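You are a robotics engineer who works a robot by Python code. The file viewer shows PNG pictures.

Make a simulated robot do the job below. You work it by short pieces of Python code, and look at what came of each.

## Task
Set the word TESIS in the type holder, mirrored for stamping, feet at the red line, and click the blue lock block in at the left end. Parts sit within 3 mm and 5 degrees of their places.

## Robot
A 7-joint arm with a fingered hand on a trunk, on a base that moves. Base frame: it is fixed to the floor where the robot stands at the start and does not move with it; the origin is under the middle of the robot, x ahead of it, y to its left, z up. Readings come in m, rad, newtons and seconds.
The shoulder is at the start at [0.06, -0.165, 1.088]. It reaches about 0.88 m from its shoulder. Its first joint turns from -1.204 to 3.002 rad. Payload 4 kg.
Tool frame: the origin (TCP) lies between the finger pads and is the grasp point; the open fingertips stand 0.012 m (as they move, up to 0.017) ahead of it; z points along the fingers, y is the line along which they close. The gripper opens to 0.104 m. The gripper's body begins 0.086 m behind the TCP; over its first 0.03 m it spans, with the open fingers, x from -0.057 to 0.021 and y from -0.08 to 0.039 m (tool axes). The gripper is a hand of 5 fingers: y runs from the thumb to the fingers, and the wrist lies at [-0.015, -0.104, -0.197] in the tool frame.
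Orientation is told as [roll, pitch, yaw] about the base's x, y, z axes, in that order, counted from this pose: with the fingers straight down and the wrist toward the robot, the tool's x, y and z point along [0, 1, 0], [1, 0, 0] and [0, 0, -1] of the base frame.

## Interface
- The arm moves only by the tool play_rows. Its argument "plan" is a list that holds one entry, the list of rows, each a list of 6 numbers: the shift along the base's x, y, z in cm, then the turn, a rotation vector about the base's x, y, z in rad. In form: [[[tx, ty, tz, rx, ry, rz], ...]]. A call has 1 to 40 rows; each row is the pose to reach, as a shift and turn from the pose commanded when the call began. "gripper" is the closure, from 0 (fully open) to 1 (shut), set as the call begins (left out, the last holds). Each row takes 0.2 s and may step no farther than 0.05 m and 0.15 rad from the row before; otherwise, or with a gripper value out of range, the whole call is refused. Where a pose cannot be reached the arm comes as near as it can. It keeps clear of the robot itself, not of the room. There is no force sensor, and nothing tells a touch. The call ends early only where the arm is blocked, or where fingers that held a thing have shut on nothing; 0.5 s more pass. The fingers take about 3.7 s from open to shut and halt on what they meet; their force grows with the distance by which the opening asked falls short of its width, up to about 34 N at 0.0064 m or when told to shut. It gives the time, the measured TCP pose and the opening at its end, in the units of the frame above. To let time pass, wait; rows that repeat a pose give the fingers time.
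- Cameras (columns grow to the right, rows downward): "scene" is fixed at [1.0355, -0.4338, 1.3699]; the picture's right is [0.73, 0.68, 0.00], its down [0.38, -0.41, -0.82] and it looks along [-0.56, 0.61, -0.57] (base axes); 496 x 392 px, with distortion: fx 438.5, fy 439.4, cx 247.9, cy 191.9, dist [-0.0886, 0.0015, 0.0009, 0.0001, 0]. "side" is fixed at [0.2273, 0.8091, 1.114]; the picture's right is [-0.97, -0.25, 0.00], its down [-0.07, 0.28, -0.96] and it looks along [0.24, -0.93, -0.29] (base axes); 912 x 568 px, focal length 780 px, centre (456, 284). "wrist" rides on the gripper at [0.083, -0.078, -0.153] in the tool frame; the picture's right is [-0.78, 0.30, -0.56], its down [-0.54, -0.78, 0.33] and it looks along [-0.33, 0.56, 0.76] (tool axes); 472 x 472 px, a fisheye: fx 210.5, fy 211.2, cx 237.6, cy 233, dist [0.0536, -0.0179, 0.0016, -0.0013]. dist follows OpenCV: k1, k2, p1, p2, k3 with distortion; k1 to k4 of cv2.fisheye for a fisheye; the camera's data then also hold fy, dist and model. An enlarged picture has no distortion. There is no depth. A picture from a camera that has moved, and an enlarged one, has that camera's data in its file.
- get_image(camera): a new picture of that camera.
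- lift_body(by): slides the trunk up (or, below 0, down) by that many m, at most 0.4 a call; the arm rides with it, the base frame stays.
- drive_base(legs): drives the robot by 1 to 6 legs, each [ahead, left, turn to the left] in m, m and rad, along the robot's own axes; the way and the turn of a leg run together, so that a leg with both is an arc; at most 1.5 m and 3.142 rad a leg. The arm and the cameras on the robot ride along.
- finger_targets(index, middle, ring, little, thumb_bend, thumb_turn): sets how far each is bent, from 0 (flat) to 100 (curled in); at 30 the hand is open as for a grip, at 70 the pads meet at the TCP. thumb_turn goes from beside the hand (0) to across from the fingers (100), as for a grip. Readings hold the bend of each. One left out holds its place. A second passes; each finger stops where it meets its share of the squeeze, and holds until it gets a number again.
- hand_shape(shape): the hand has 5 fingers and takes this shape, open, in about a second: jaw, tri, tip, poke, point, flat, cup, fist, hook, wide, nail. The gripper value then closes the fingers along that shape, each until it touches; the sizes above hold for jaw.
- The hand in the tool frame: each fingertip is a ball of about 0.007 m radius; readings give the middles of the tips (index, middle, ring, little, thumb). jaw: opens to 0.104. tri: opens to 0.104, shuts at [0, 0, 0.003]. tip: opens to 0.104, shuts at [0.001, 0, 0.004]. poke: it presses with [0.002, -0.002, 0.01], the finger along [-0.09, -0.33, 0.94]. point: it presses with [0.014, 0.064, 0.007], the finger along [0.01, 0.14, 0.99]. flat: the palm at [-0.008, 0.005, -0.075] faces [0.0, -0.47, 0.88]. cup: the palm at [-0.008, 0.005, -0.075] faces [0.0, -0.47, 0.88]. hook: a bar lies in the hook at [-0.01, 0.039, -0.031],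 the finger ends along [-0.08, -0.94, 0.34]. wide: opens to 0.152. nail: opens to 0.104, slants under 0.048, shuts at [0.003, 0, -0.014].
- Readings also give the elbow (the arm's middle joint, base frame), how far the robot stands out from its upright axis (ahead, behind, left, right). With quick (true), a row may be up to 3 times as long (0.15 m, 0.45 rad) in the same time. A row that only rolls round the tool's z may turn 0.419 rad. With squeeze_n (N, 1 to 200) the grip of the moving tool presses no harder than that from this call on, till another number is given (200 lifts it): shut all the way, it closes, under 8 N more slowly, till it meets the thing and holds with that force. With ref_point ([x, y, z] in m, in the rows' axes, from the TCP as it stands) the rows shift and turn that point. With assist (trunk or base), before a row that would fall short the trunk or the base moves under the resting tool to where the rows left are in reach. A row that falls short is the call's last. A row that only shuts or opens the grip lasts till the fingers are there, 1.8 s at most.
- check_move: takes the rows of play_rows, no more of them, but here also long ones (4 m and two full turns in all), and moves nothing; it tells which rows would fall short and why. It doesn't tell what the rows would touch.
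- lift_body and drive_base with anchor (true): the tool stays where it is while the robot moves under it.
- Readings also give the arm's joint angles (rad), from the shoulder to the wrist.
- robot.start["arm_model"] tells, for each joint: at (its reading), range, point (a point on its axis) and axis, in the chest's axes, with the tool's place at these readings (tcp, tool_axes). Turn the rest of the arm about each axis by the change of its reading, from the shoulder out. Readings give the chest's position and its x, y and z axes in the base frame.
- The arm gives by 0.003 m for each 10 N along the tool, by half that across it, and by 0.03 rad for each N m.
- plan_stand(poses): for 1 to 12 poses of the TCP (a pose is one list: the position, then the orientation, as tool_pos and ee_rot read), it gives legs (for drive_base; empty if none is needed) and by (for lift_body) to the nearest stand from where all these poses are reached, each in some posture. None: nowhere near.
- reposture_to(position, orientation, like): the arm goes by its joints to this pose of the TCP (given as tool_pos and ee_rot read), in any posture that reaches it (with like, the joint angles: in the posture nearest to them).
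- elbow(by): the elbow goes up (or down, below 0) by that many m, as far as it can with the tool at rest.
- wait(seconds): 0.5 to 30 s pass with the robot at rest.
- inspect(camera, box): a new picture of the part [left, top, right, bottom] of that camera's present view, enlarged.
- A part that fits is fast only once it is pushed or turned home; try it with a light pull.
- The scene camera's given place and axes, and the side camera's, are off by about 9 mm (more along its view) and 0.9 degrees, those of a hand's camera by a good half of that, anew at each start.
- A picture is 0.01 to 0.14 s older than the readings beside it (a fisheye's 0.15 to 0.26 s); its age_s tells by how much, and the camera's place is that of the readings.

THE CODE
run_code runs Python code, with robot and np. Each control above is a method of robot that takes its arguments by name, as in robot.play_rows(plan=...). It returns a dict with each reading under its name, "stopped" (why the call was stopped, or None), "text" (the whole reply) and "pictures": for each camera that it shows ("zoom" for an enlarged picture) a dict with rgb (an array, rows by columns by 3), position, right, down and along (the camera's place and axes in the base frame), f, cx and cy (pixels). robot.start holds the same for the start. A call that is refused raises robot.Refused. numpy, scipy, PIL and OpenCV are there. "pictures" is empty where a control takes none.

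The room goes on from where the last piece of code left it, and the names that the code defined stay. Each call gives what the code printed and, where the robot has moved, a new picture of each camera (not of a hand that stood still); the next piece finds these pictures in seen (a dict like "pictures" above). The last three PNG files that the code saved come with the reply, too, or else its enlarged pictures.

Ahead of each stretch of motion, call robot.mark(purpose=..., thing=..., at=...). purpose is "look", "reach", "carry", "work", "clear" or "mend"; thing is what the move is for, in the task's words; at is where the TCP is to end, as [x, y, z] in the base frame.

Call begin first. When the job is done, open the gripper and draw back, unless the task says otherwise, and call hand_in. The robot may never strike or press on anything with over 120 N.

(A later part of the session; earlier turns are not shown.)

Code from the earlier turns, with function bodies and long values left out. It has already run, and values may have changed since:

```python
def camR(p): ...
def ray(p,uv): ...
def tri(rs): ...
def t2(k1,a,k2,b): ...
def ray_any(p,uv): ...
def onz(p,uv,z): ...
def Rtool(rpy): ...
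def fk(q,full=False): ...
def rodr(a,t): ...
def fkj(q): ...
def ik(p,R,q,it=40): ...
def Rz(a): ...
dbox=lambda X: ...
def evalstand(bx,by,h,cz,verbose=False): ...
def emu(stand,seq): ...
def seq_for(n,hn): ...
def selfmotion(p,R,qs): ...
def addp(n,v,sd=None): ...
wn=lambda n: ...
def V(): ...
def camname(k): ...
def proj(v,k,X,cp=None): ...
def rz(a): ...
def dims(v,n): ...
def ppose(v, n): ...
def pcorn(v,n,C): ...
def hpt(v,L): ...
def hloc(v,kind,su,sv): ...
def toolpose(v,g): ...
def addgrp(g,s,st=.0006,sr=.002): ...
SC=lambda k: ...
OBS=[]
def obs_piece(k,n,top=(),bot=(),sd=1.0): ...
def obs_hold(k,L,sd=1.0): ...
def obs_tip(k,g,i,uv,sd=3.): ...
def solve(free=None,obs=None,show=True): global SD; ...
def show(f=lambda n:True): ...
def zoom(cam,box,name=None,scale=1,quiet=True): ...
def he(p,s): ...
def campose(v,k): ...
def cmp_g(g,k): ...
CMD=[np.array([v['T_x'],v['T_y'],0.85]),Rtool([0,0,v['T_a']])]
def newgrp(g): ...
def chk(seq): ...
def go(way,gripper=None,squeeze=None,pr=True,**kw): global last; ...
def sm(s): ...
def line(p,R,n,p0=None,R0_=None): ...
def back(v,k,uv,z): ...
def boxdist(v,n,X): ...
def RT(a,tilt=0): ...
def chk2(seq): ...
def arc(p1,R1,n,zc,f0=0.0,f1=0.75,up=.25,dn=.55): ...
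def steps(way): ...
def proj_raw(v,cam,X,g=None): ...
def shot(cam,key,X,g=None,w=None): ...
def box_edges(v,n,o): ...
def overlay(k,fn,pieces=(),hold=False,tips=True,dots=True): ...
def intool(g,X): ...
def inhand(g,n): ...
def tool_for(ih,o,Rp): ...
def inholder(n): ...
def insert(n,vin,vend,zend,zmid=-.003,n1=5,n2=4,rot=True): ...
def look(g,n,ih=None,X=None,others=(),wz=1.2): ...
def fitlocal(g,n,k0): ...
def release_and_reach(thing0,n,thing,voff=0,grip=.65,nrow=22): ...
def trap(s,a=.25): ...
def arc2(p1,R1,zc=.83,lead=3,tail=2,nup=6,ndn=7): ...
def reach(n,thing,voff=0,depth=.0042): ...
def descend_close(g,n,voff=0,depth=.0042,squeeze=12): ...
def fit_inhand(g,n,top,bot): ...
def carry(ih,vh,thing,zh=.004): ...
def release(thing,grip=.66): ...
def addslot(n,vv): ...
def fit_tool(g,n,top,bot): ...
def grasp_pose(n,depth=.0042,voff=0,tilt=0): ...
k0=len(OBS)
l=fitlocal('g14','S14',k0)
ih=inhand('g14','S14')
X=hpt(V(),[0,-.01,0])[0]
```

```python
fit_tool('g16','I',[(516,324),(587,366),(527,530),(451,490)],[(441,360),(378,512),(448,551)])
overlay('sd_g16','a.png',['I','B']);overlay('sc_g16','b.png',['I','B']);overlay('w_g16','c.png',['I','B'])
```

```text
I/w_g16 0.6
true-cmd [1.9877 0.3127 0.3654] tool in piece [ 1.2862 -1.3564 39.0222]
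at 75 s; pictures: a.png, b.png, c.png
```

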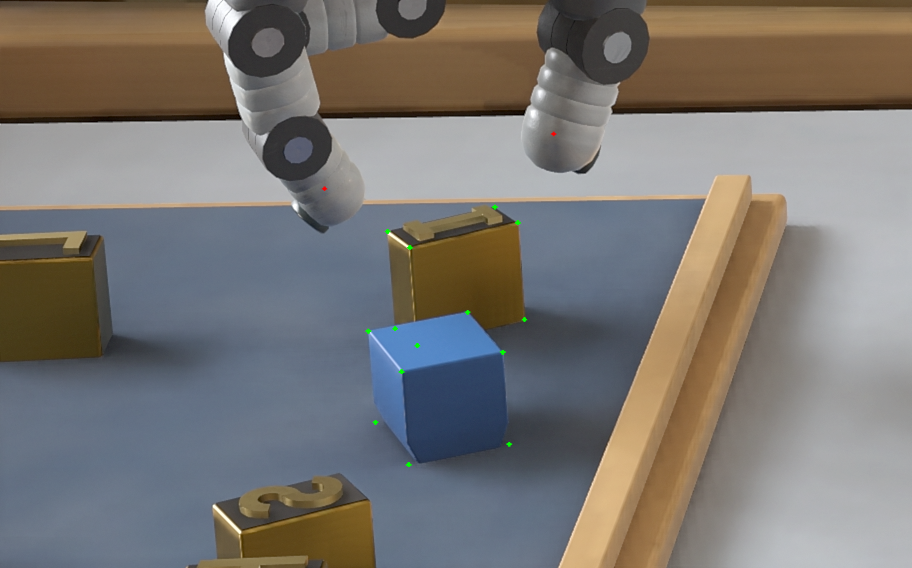

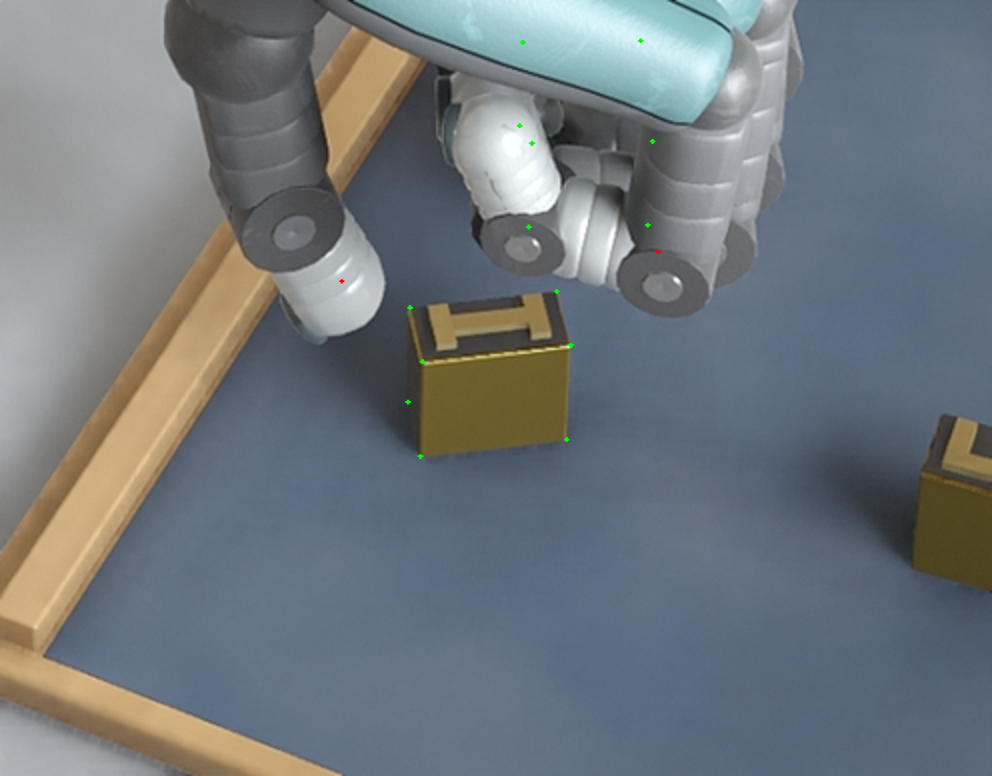

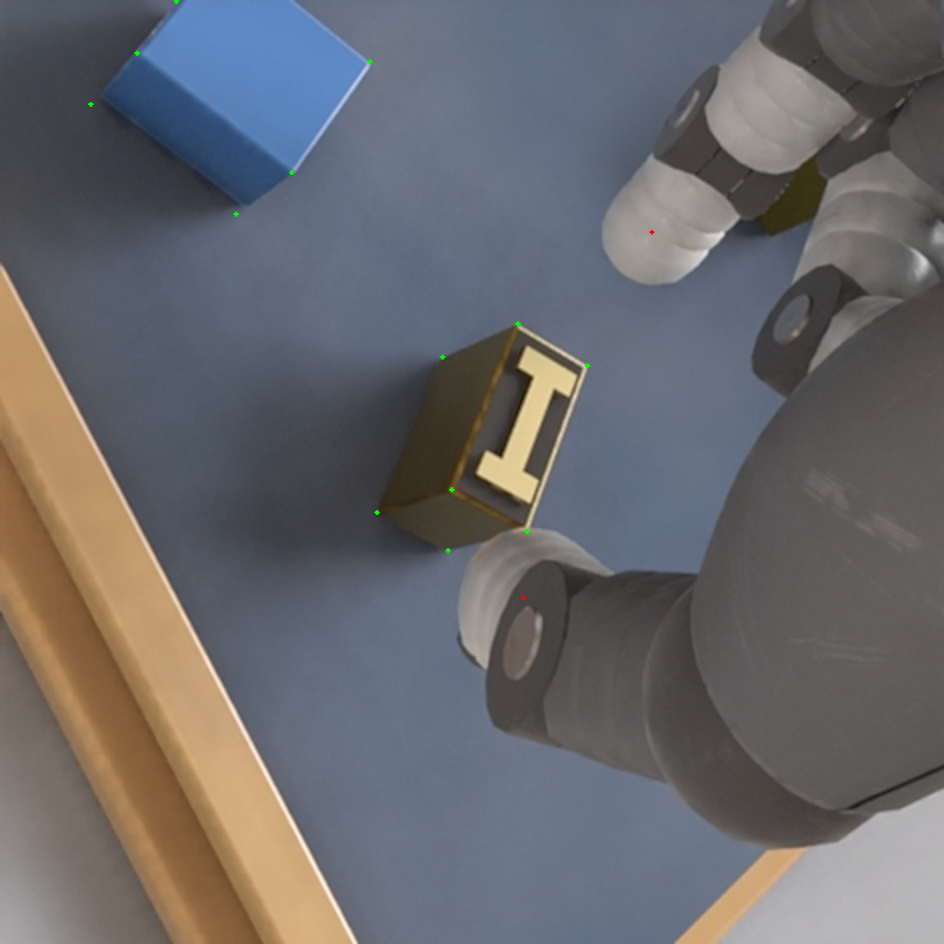

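```python
k0=len(OBS)-1
obs_tip('sd_g16','g16',0,(329,188),2.5);obs_tip('sd_g16','g16',4,(562,135),2.5);obs_tip('sc_g16','g16',4,(337,287),2)
obs_piece('w_g16','B',[(139,53),(370,64),(294,172)],[],1.)
solve(free=lambda s:s.startswith('g16_'),obs=OBS[k0:]);show(lambda s:s.startswith('g16_'))
v=V();p,R=toolpose(v,'g16');o,Rp=ppose(v,'I');print('true-cmd',(p-CMD[0])*1e3,'tool in piece',(p-o)@Rp*1e3)
descend_close('g16','I',-.0003,depth=.0038)
look('g17','I',wz=1.1)
```

```text
I/w_g16 0.7; tip0/sd_g16 [-3.5  0. ]; tip4/sd_g16 [-7.5 -1.7]; tip4/sc_g16 [ 1.9 -3.5]; B/w_g16 0.6
g16_t0 1.63±0.15; g16_r0 0.02±0.07°; g16_t1 0.21±0.09; g16_r1 -0.03±0.07°; g16_t2 1.36±0.24; g16_r2 0.00±0.06°
true-cmd [1.7948 0.2859 0.5246] tool in piece [ 1.1448 -1.2226 39.1815]
{'t': 76.2, 'tool_pos': [0.6832, 0.0013, 0.7695], 'ee_rot': [-0.001, 0.005, 0.894], 'finger_gap': 0.0373, 'joint angles': [0.145, 0.955, -0.365, 1.669, 1.005, -0.834, -0.112], 'elbow': [0.3966, -0.3057, 1.0094], 'chest position': [0.0874, 0.0169, 1.2083]} tips [0.0001, 0.0247, 0.0036] [0.0002, -0.0251, 0.0028] cmd [0.6829 0.0007 0.7692] ["joints allow a turn about the tool's z of: [4.014, -2.793]"]
{'t': 77.9, 'tool_pos': [0.6833, 0.0013, 0.7697], 'ee_rot': [-0.003, 0.005, 0.894], 'finger_gap': 0.022, 'joint angles': [0.145, 0.955, -0.365, 1.669, 1.005, -0.833, -0.112], 'elbow': [0.3959, -0.3064, 1.0109], 'chest position': [0.0875, 0.0169, 1.2083]} tips [0.0013, 0.0165, 0.0037] [-0.0001, -0.0171, 0.002] cmd [0.6829 0.0007 0.7692] ["joints allow a turn about the tool's z of: [4.014, -2.793]"]
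cam-vs-reading [ 0.9626 -2.0204 -0.2684] [ 1.0222 -2.2628 -0.2362] [1.1467 0.3605 0.5919] cmd-vs-reading [-0.4312 -0.5811 -0.4506] [ 5.7775 -0.7875  1.7991]
at 78 s; pictures: scene, wrist, side, a.png, b.png, c.png
```

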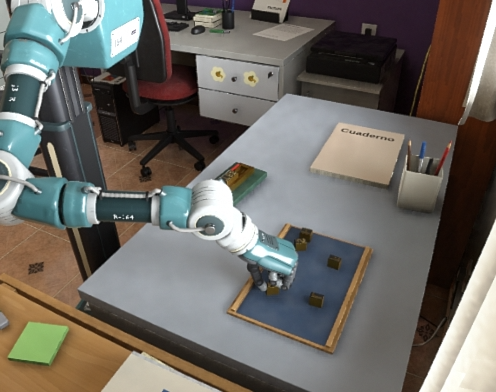

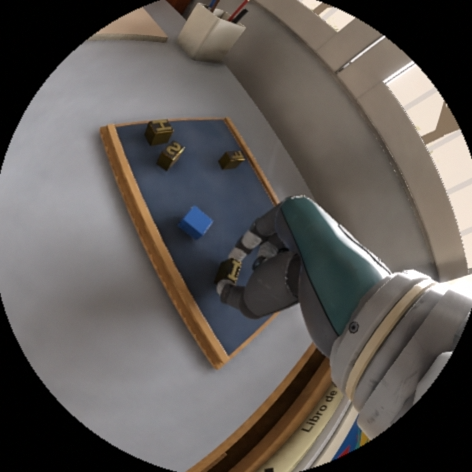

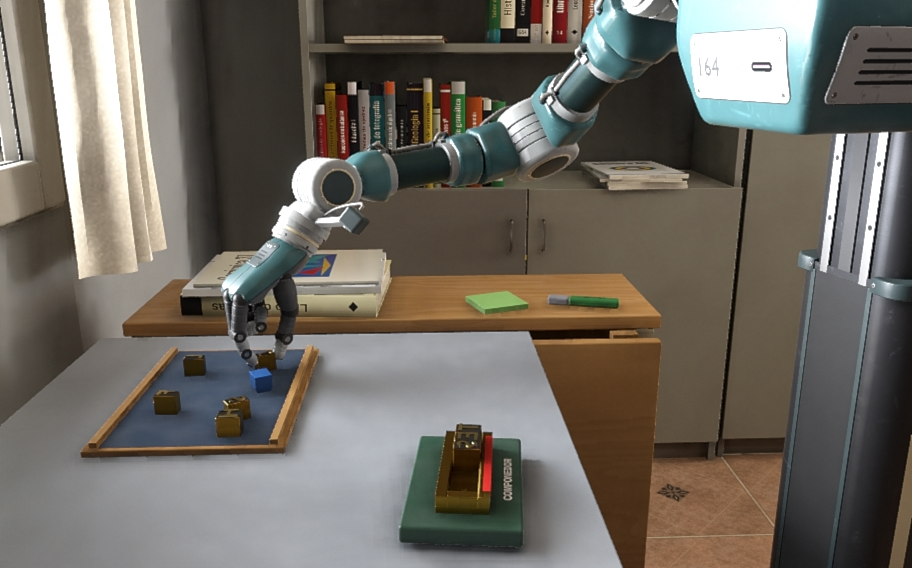

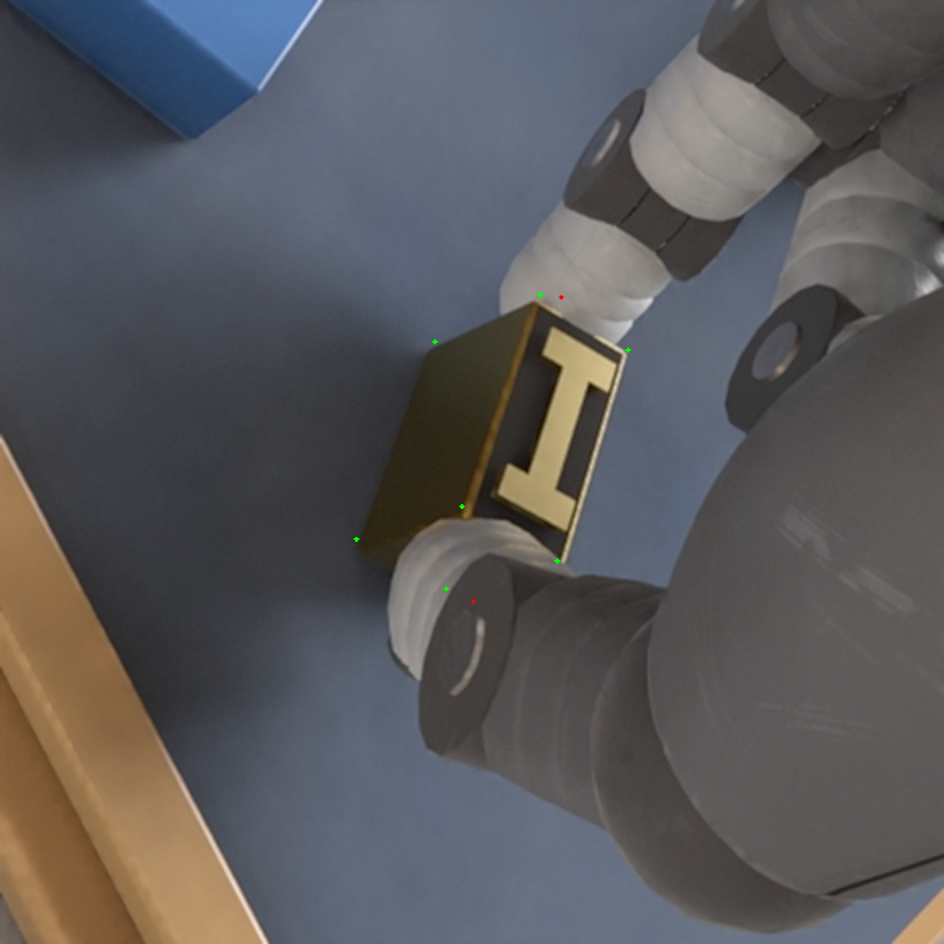

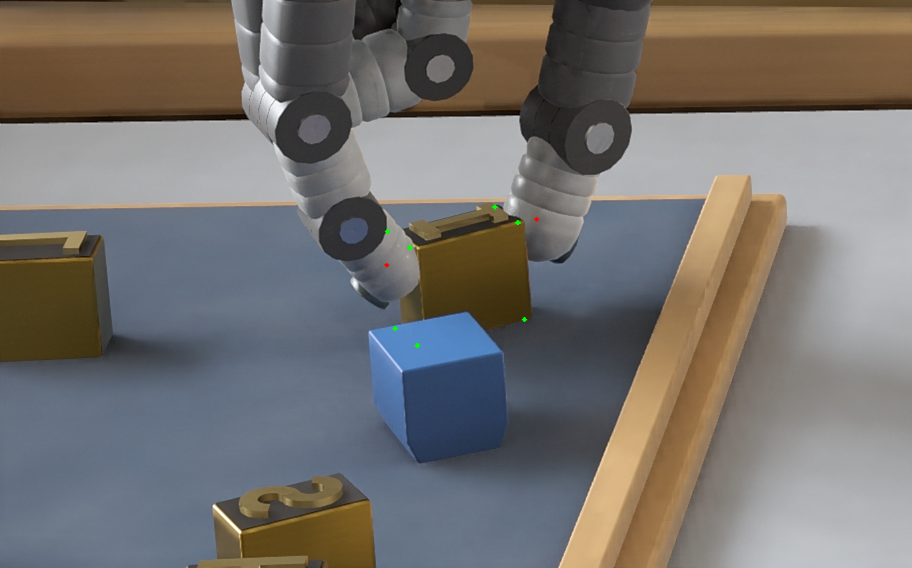

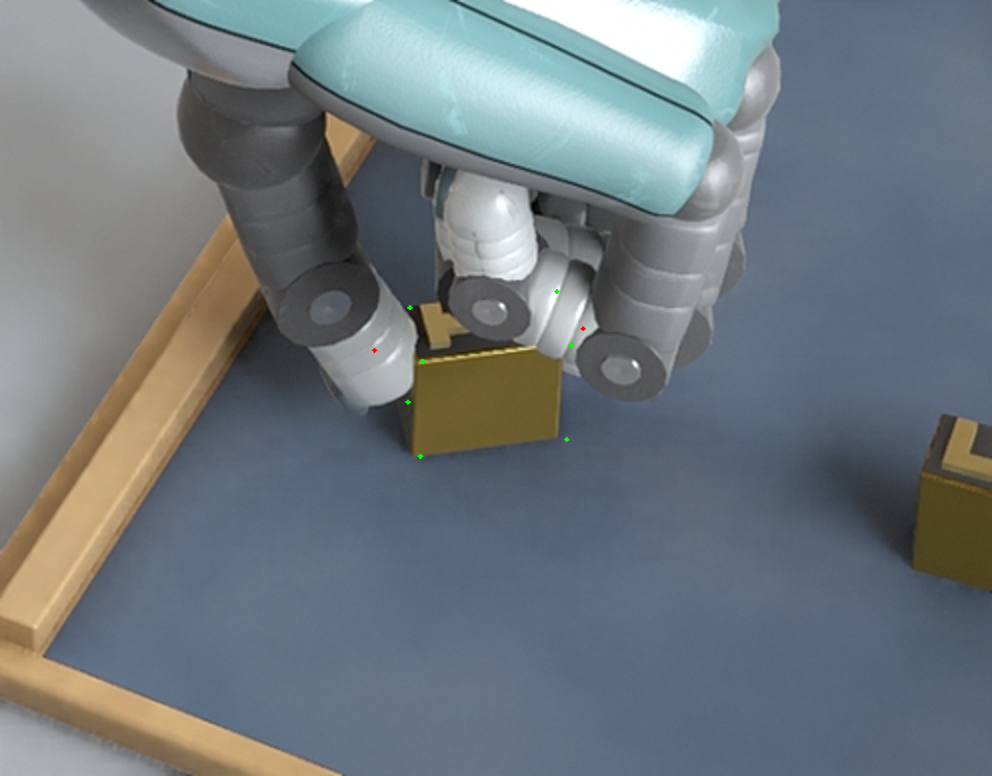

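```python
ih=fit_inhand('g17','I',[(536,302),(627,354),(467,518)],[(428,351),(357,549)])
ih=(ih[0],ih[1]@rz(np.radians(1.5)))
carry(ih,.0095,'type I')
look('g18','I18',ih,others=['S@2'],wz=1.5);inholder('I18')
```

```text
I/w_g17 1.7
(array([-0.0003,  0.0006,  0.021 ]), array([[ 0.0021,  1.    , -0.0025],
       [ 1.    , -0.0021, -0.0043],
       [-0.0043, -0.0024, -1.    ]]))
19 (np.float64(0.03617815124150042), 0.07004315367994997) every row is in reach
{'t': 82.2, 'tool_pos': [0.3727, 0.2219, 0.8005], 'ee_rot': [0.0, 0.009, 0.161], 'finger_gap': 0.0218, 'joint angles': [0.086, 0.152, -0.976, 2.128, -0.487, -1.859, 1.159], 'elbow': [0.272, -0.1036, 0.8722], 'chest position': [0.0848, 0.0199, 1.2082]} tips [0.0001, 0.0158, 0.0036] [0.0014, -0.0166, 0.002] cmd [0.3732 0.2208 0.8014] ["joints allow a turn about the tool's z of: [0.524, -5.236]"]
cam-vs-reading [ 2.0628 -1.111   2.2035] [ 1.5046 -1.1703  1.906 ] [-0.6697 -2.8136  1.8179] cmd-vs-reading [ 0.5229 -1.1333  0.8999] [-1.6661 -5.0658 -0.6197]
I18 in holder mm [ 0.2444 10.1717  3.9199] rot deg [0.1141 0.1917 0.0878]
at 82 s; pictures: scene, wrist, side, a.png, b.png, c.png
```

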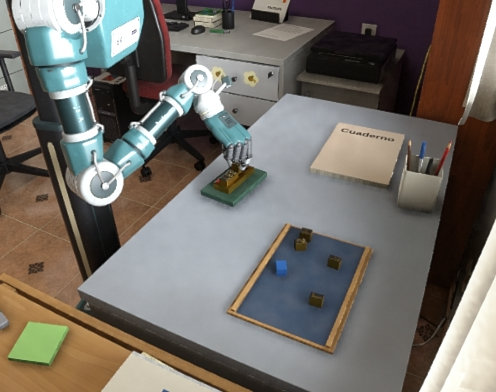

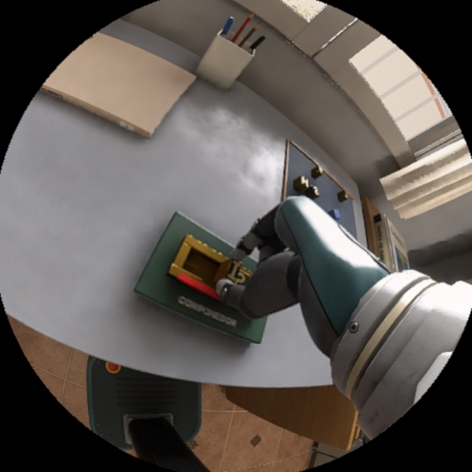

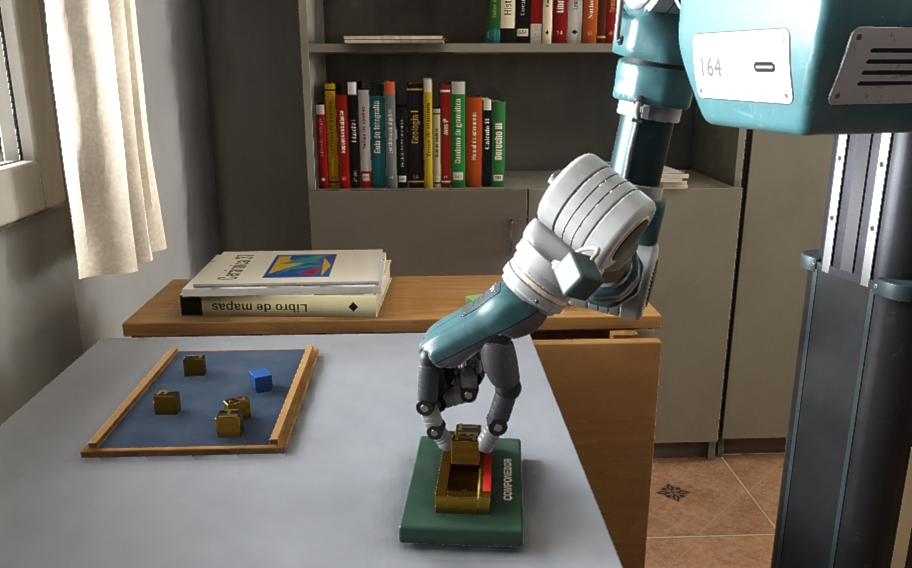

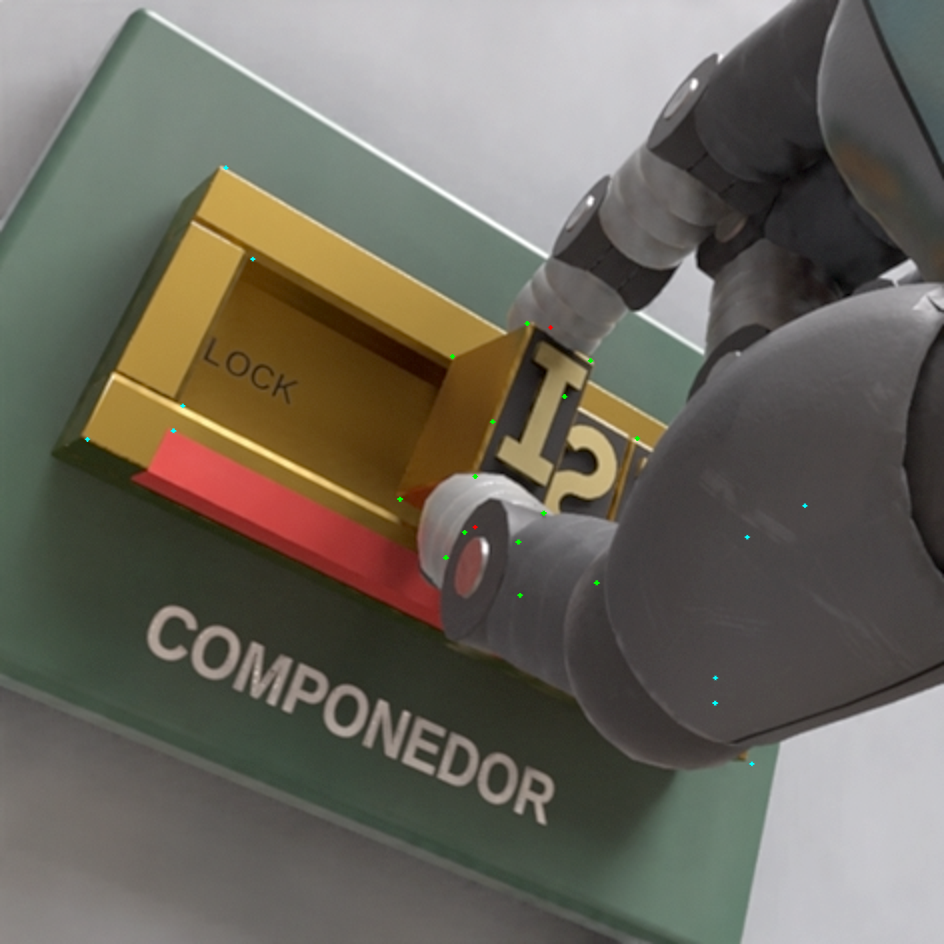

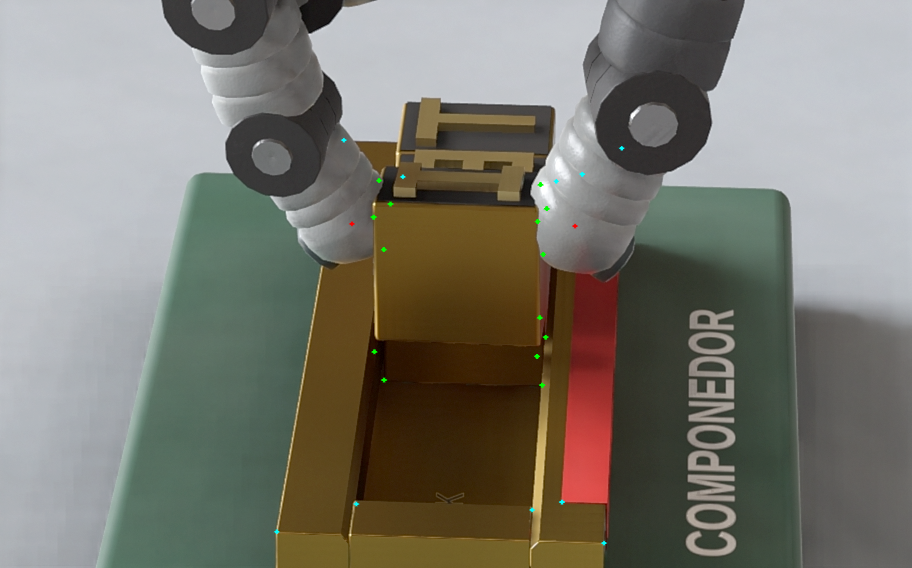

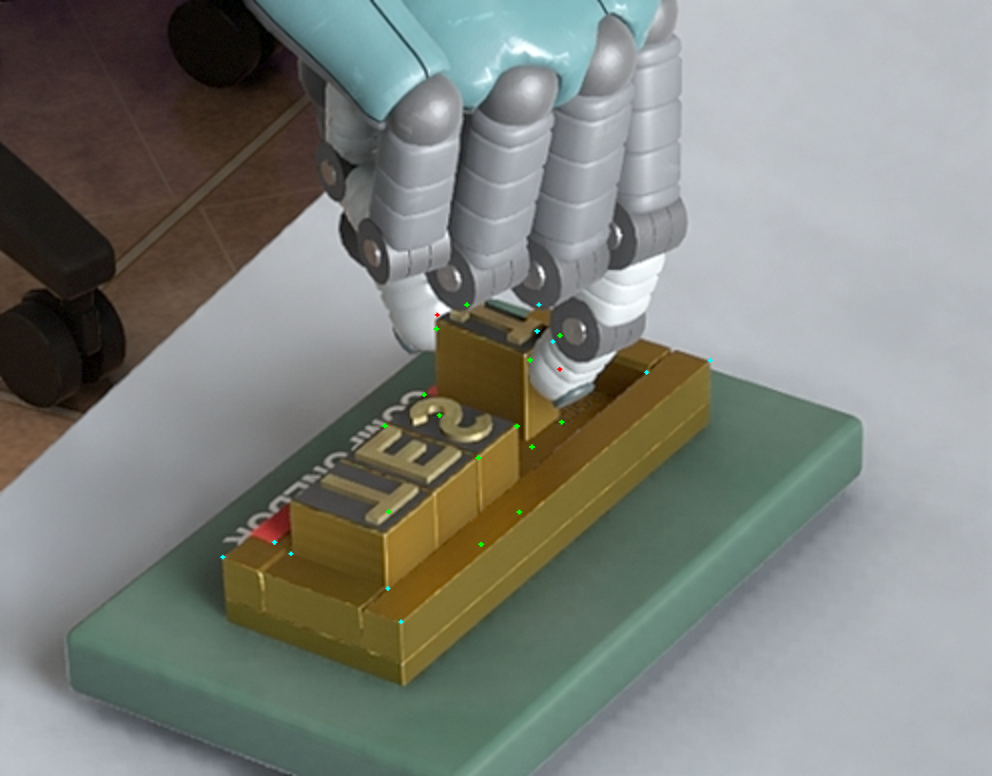

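```python
k0=len(OBS)
obs_hold('w_g18',[('o',1,1,(221,166)),('et',1,1,(245,251)),('ri',0,1,(169,429)),('ro',0,1,(148,468)),('o',-1,1,(81,436))],1.)
obs_piece('w_g18','I18',[(530,323),(593,360),(478,473)],[(452,358),(400,500)],.8)
obs_piece('sd_g18','I18',[(381,167),(374,202),(539,206)],[(376,339),(539,345)],1.2)
obs_piece('sc_g18','I18',[(435,321),(526,354)],[(528,440)],.8)
l=fitlocal('g18','I18',k0);ih=inhand('g18','I18');print(ih)
assert abs(l[0])<.002 and .007<l[1]<.012
r=go(insert('I18',.0086,.0057,-.0088,zmid=-.003,n1=4,n2=4))
look('g19','I19',ih,others=['S@2']);inholder('I19')
```

```text
hold/w_g18 0.5; I18/w_g18 0.7; I18/sd_g18 1.0; I18/sc_g18 0.3
I18 in holder mm [-0.2129 10.0256  5.8629] rot deg [ 0.8774  0.8782 -0.8194]
(array([0.0002, 0.0001, 0.0197]), array([[ 0.0121,  0.9998, -0.0157],
       [ 0.9999, -0.012 ,  0.008 ],
       [ 0.0078, -0.0158, -0.9998]]))
{'t': 83.9, 'tool_pos': [0.3741, 0.2173, 0.7878], 'ee_rot': [-0.012, -0.008, 0.17], 'finger_gap': 0.0218, 'joint angles': [0.08, 0.182, -1.0, 2.103, -0.494, -1.824, 1.192], 'elbow': [0.2723, -0.1158, 0.8733], 'chest position': [0.0846, 0.0199, 1.2081]} tips [0.0001, 0.0158, 0.0036] [0.0014, -0.0166, 0.002] cmd [0.3739 0.2168 0.7867] ["joints allow a turn about the tool's z of: [0.698, -5.236]"]
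cam-vs-reading [ 1.0087 -0.5671 -0.5249] [ 0.4898 -0.5295 -0.861 ] [-1.4269 -2.5421  1.9186] cmd-vs-reading [-0.1987 -0.5146 -1.0686] [-4.7806 -4.2644  4.6668]
I19 in holder mm [ 0.2716  5.9959 -8.5973] rot deg [ 0.1567 -0.0679 -0.3265]
at 84 s; pictures: scene, wrist, side, a.png, b.png, c.png
```

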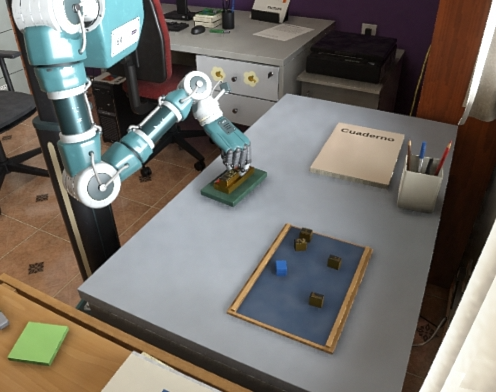

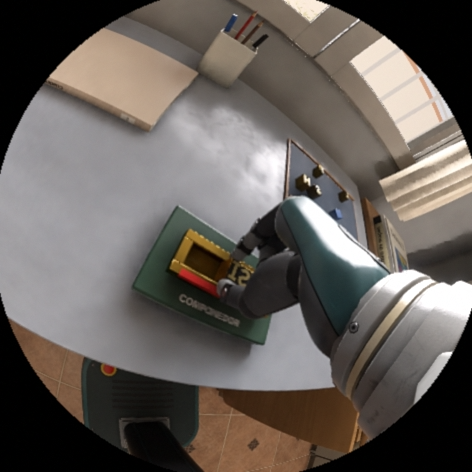

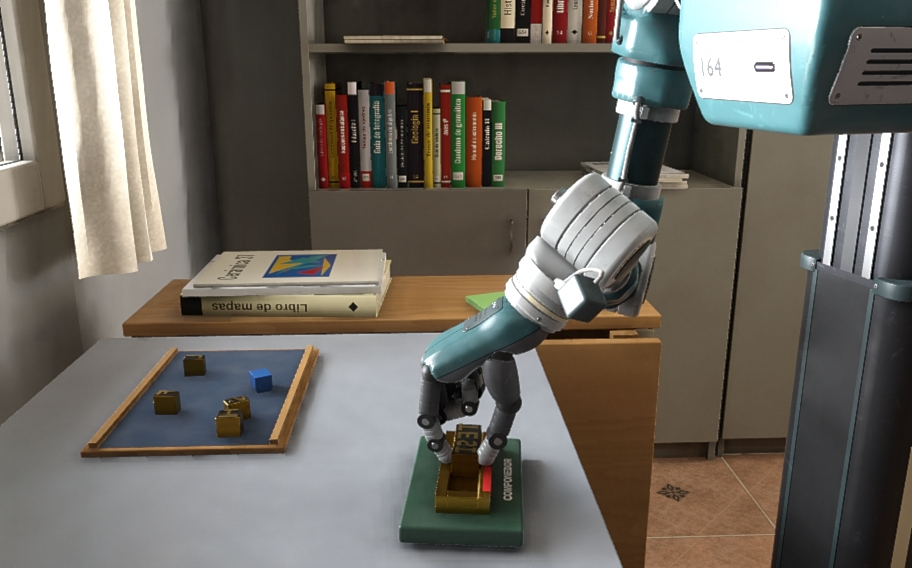

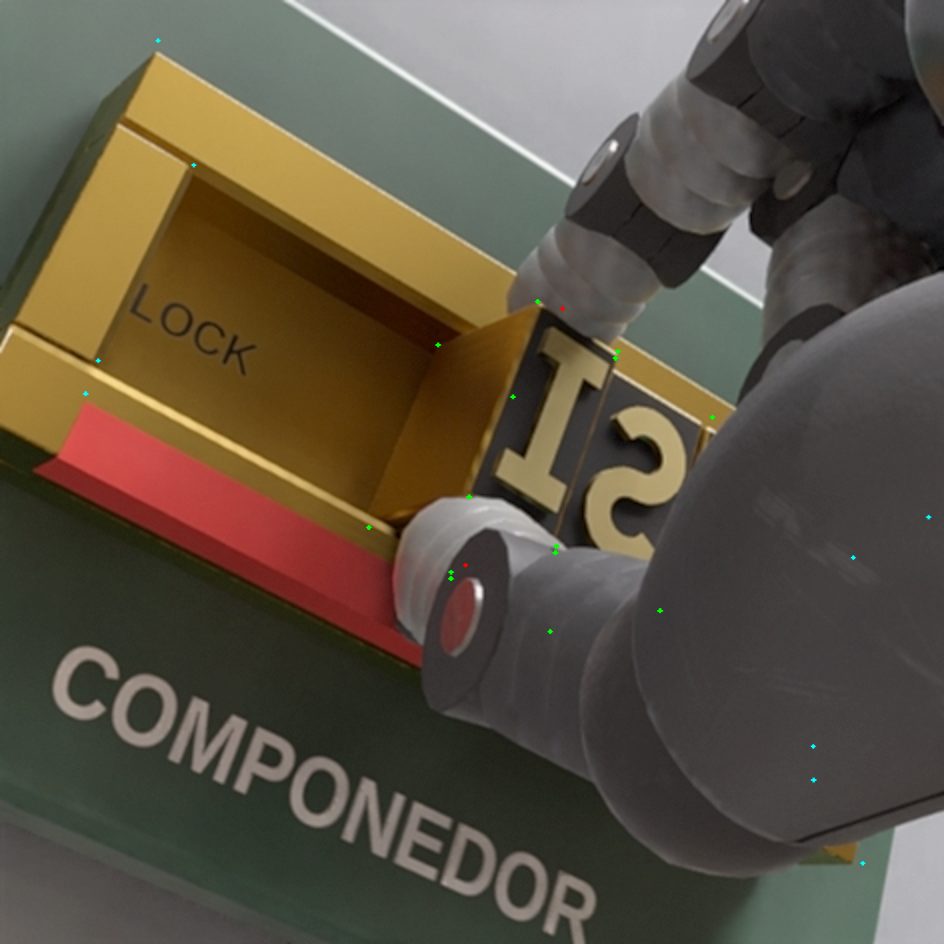

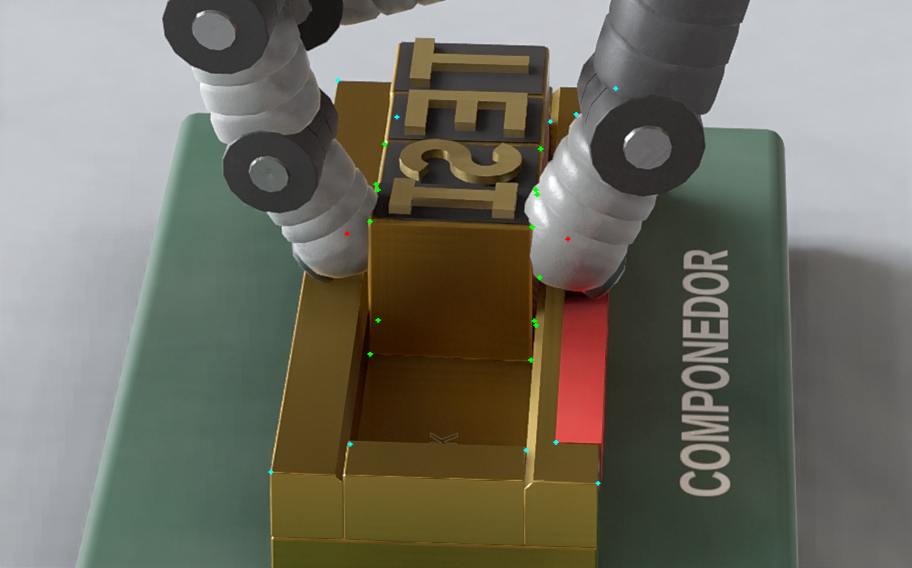

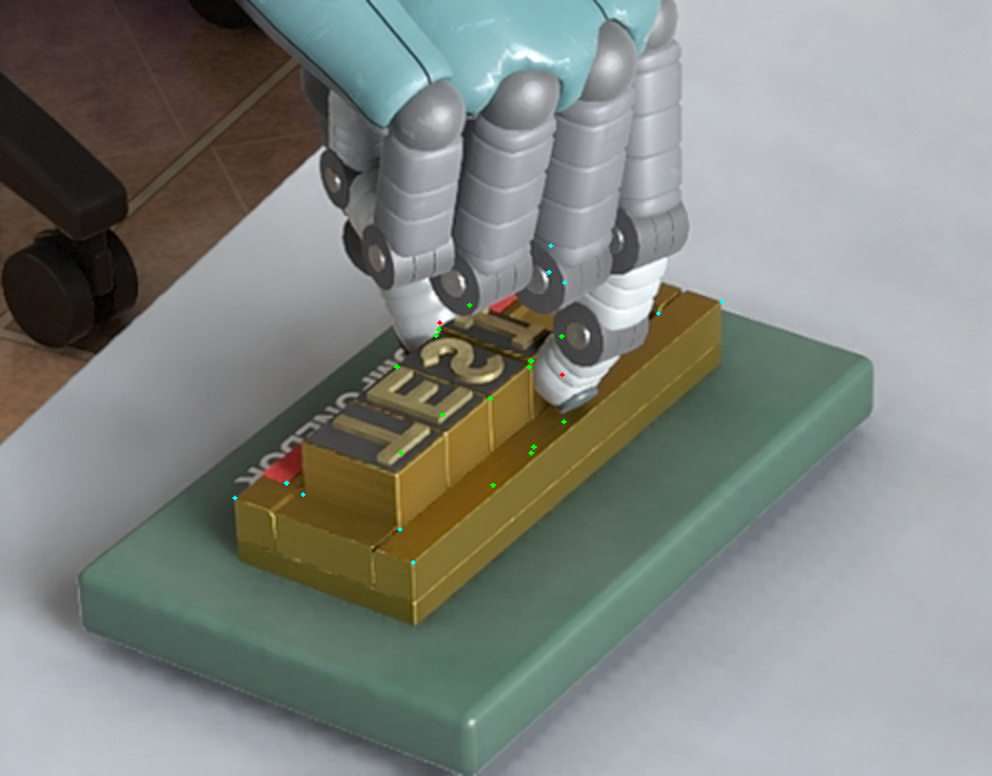

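```python
release('type I')
reach('S1','second type S')
look('g20','S1',others=['H'],wz=1.5)
addslot('I@2',.0058)
X=hpt(V(),[0,0,0])[0];shot('side','sd_h20',X);shot('scene','sc_h20',X)
overlay('sd_h20','c.png',['T@2','E@2','S@2','I@2'],True)
```

```text
{'t': 85.4, 'tool_pos': [0.3732, 0.2172, 0.7873], 'ee_rot': [-0.014, -0.009, 0.17], 'finger_gap': 0.0346, 'joint angles': [0.08, 0.183, -1.0, 2.101, -0.494, -1.822, 1.192], 'elbow': [0.2737, -0.1133, 0.8731], 'chest position': [0.0848, 0.0198, 1.2081]} tips [0.0, 0.0251, 0.0039] [-0.0004, -0.0261, 0.0025] cmd [0.3739 0.2168 0.7867] ["joints allow a turn about the tool's z of: [0.698, -5.236]"]
16 (np.float64(0.0351456914087746), 0.08395194524519459) every row is in reach
{'t': 89.1, 'tool_pos': [0.6471, 0.1316, 0.786], 'ee_rot': [-0.001, 0.001, 0.867], 'finger_gap': 0.0349, 'joint angles': [0.349, 0.716, -0.546, 1.756, 0.654, -1.042, 0.216], 'elbow': [0.4173, -0.2287, 0.9673], 'chest position': [0.0877, 0.0186, 1.2091]} tips [0.0001, 0.0235, 0.0045] [0.0004, -0.0249, 0.0032] cmd [0.6466 0.1321 0.7874] ["joints allow a turn about the tool's z of: [3.665, -3.142]"]
cam-vs-reading [ 0.3442 -0.3173  1.7635] [ 0.5467 -0.5705  1.9058] [0.9323 1.2928 0.9737] cmd-vs-reading [-0.472   0.5184  1.3741] [ 1.4095  0.1152 -0.0773]
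at 89 s; pictures: scene, wrist, side, a.png, b.png, c.png
```

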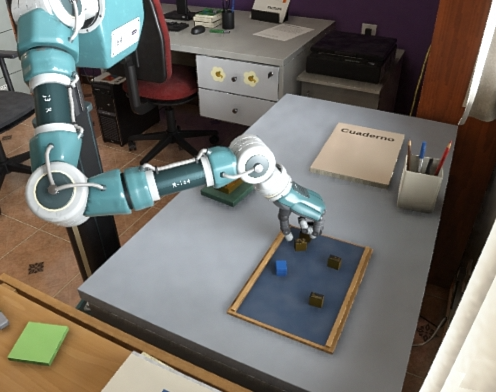

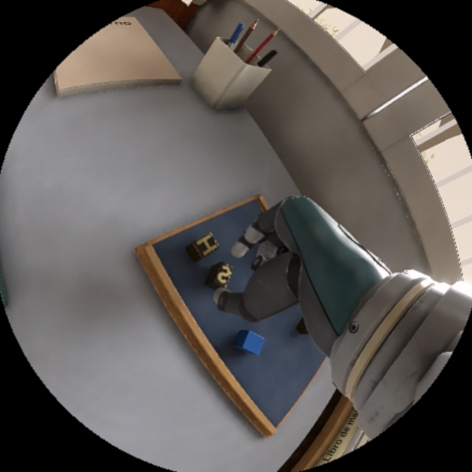

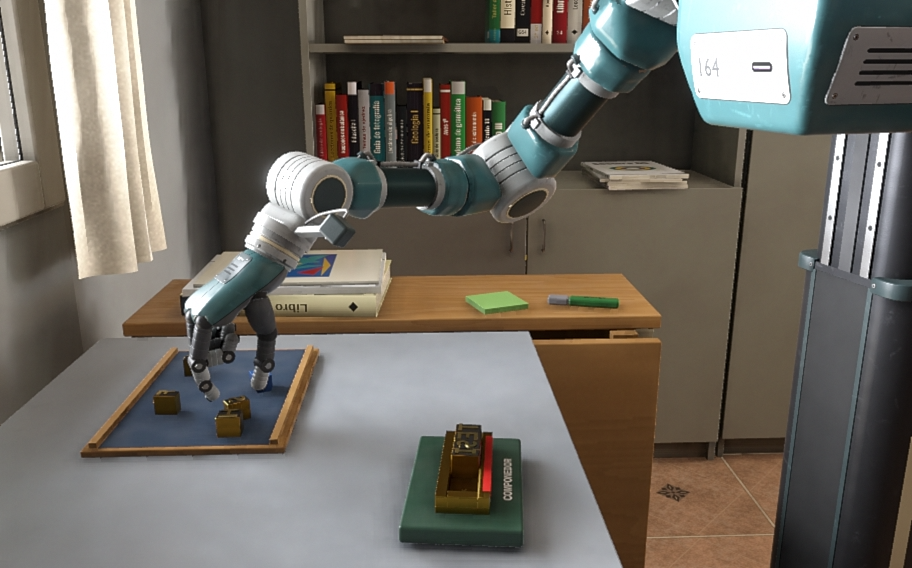

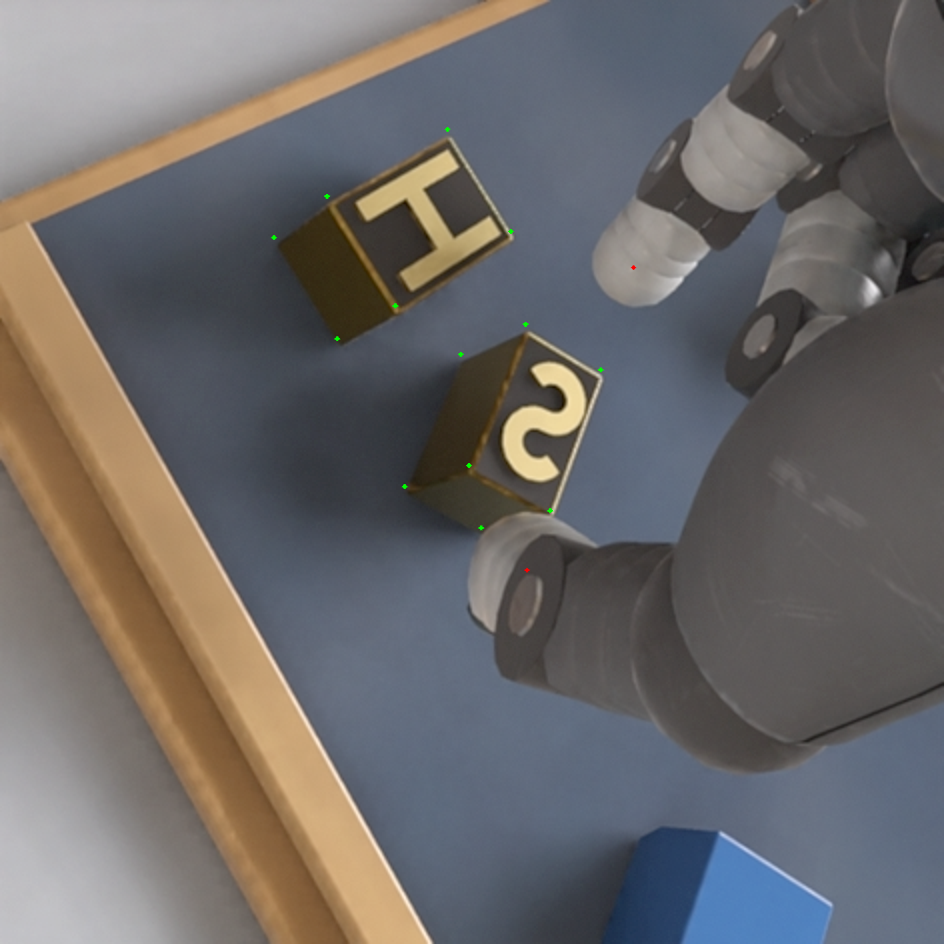

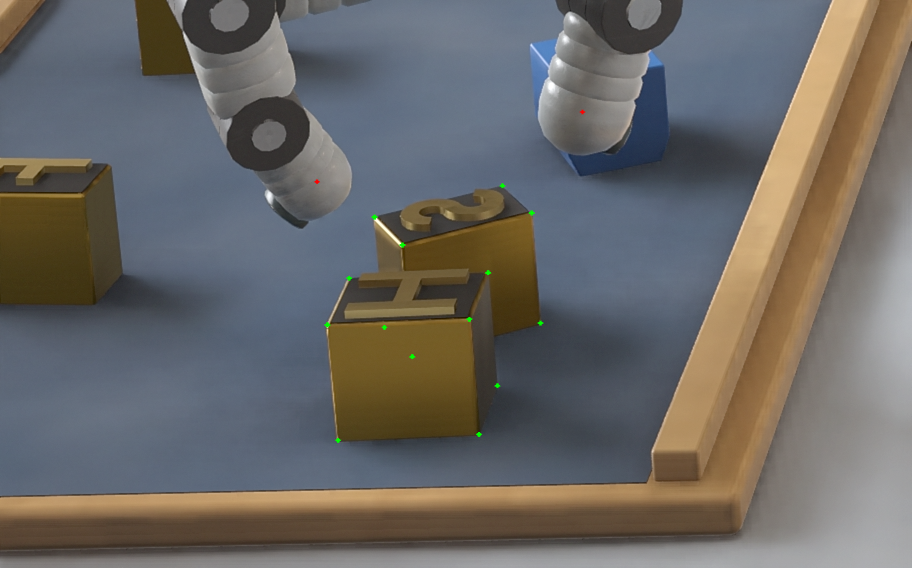

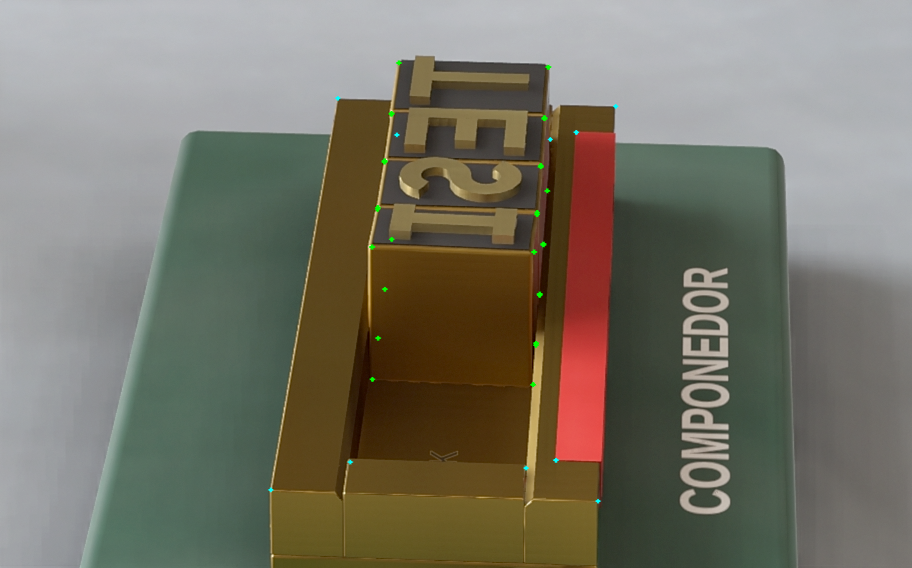

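```python
k0=len(OBS)
obs_piece('w_g20','S1',[(527,332),(603,375),(552,515),(470,471)],[(463,362),(408,490)],1.)
obs_piece('w_g20','H',[(450,137),(514,238),(397,314),(331,204)],[(278,245),(341,346)],1.)
obs_tip('sd_g20','g20',0,(314,181),2.5);obs_tip('sd_g20','g20',4,(584,111),2.5)
solve(free=lambda s:s.startswith('g20_'),obs=OBS[k0:])
v=V();p,R=toolpose(v,'g20');o,Rp=ppose(v,'S1');print('true-cmd',(p-CMD[0])*1e3,'tool in piece',(p-o)@Rp*1e3)
descend_close('g20','S1',-.0003,depth=.0038)
look('g21','S1',wz=1.1)
```

```text
S1/w_g20 0.6; H/w_g20 0.5; tip0/sd_g20 [2.1 0.2]; tip4/sd_g20 [-2.1  0.4]
true-cmd [ 0.2138  0.2443 -0.0913] tool in piece [ 0.1246 -0.0049 38.5655]
{'t': 90.5, 'tool_pos': [0.6464, 0.1308, 0.7702], 'ee_rot': [0.001, 0.0, 0.867], 'finger_gap': 0.0349, 'joint angles': [0.333, 0.703, -0.553, 1.721, 0.642, -1.0, 0.202], 'elbow': [0.4141, -0.2246, 0.9619], 'chest position': [0.0878, 0.0186, 1.2091]} tips [0.0001, 0.0235, 0.0045] [0.0004, -0.0249, 0.0032] cmd [0.6466 0.1317 0.7699] ["joints allow a turn about the tool's z of: [3.665, -3.142]"]
{'t': 92.0, 'tool_pos': [0.6466, 0.1306, 0.7701], 'ee_rot': [-0.001, 0.001, 0.867], 'finger_gap': 0.0185, 'joint angles': [0.333, 0.703, -0.553, 1.721, 0.641, -1.0, 0.202], 'elbow': [0.4143, -0.2268, 0.9607], 'chest position': [0.0878, 0.0186, 1.2091]} tips [0.0007, 0.0165, 0.0034] [-0.0005, -0.0169, 0.004] cmd [0.6466 0.1317 0.7699] ["joints allow a turn about the tool's z of: [3.665, -3.142]"]
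cam-vs-reading [ 2.6944  1.5428 -0.997 ] [ 2.8467  1.2295 -0.8942] [1.3847 0.9667 0.8954] cmd-vs-reading [ 0.0429  1.0799 -0.2346] [ 1.4095  0.1152 -0.0773]
at 92 s; pictures: scene, wrist, side, a.png, b.png, c.png
```

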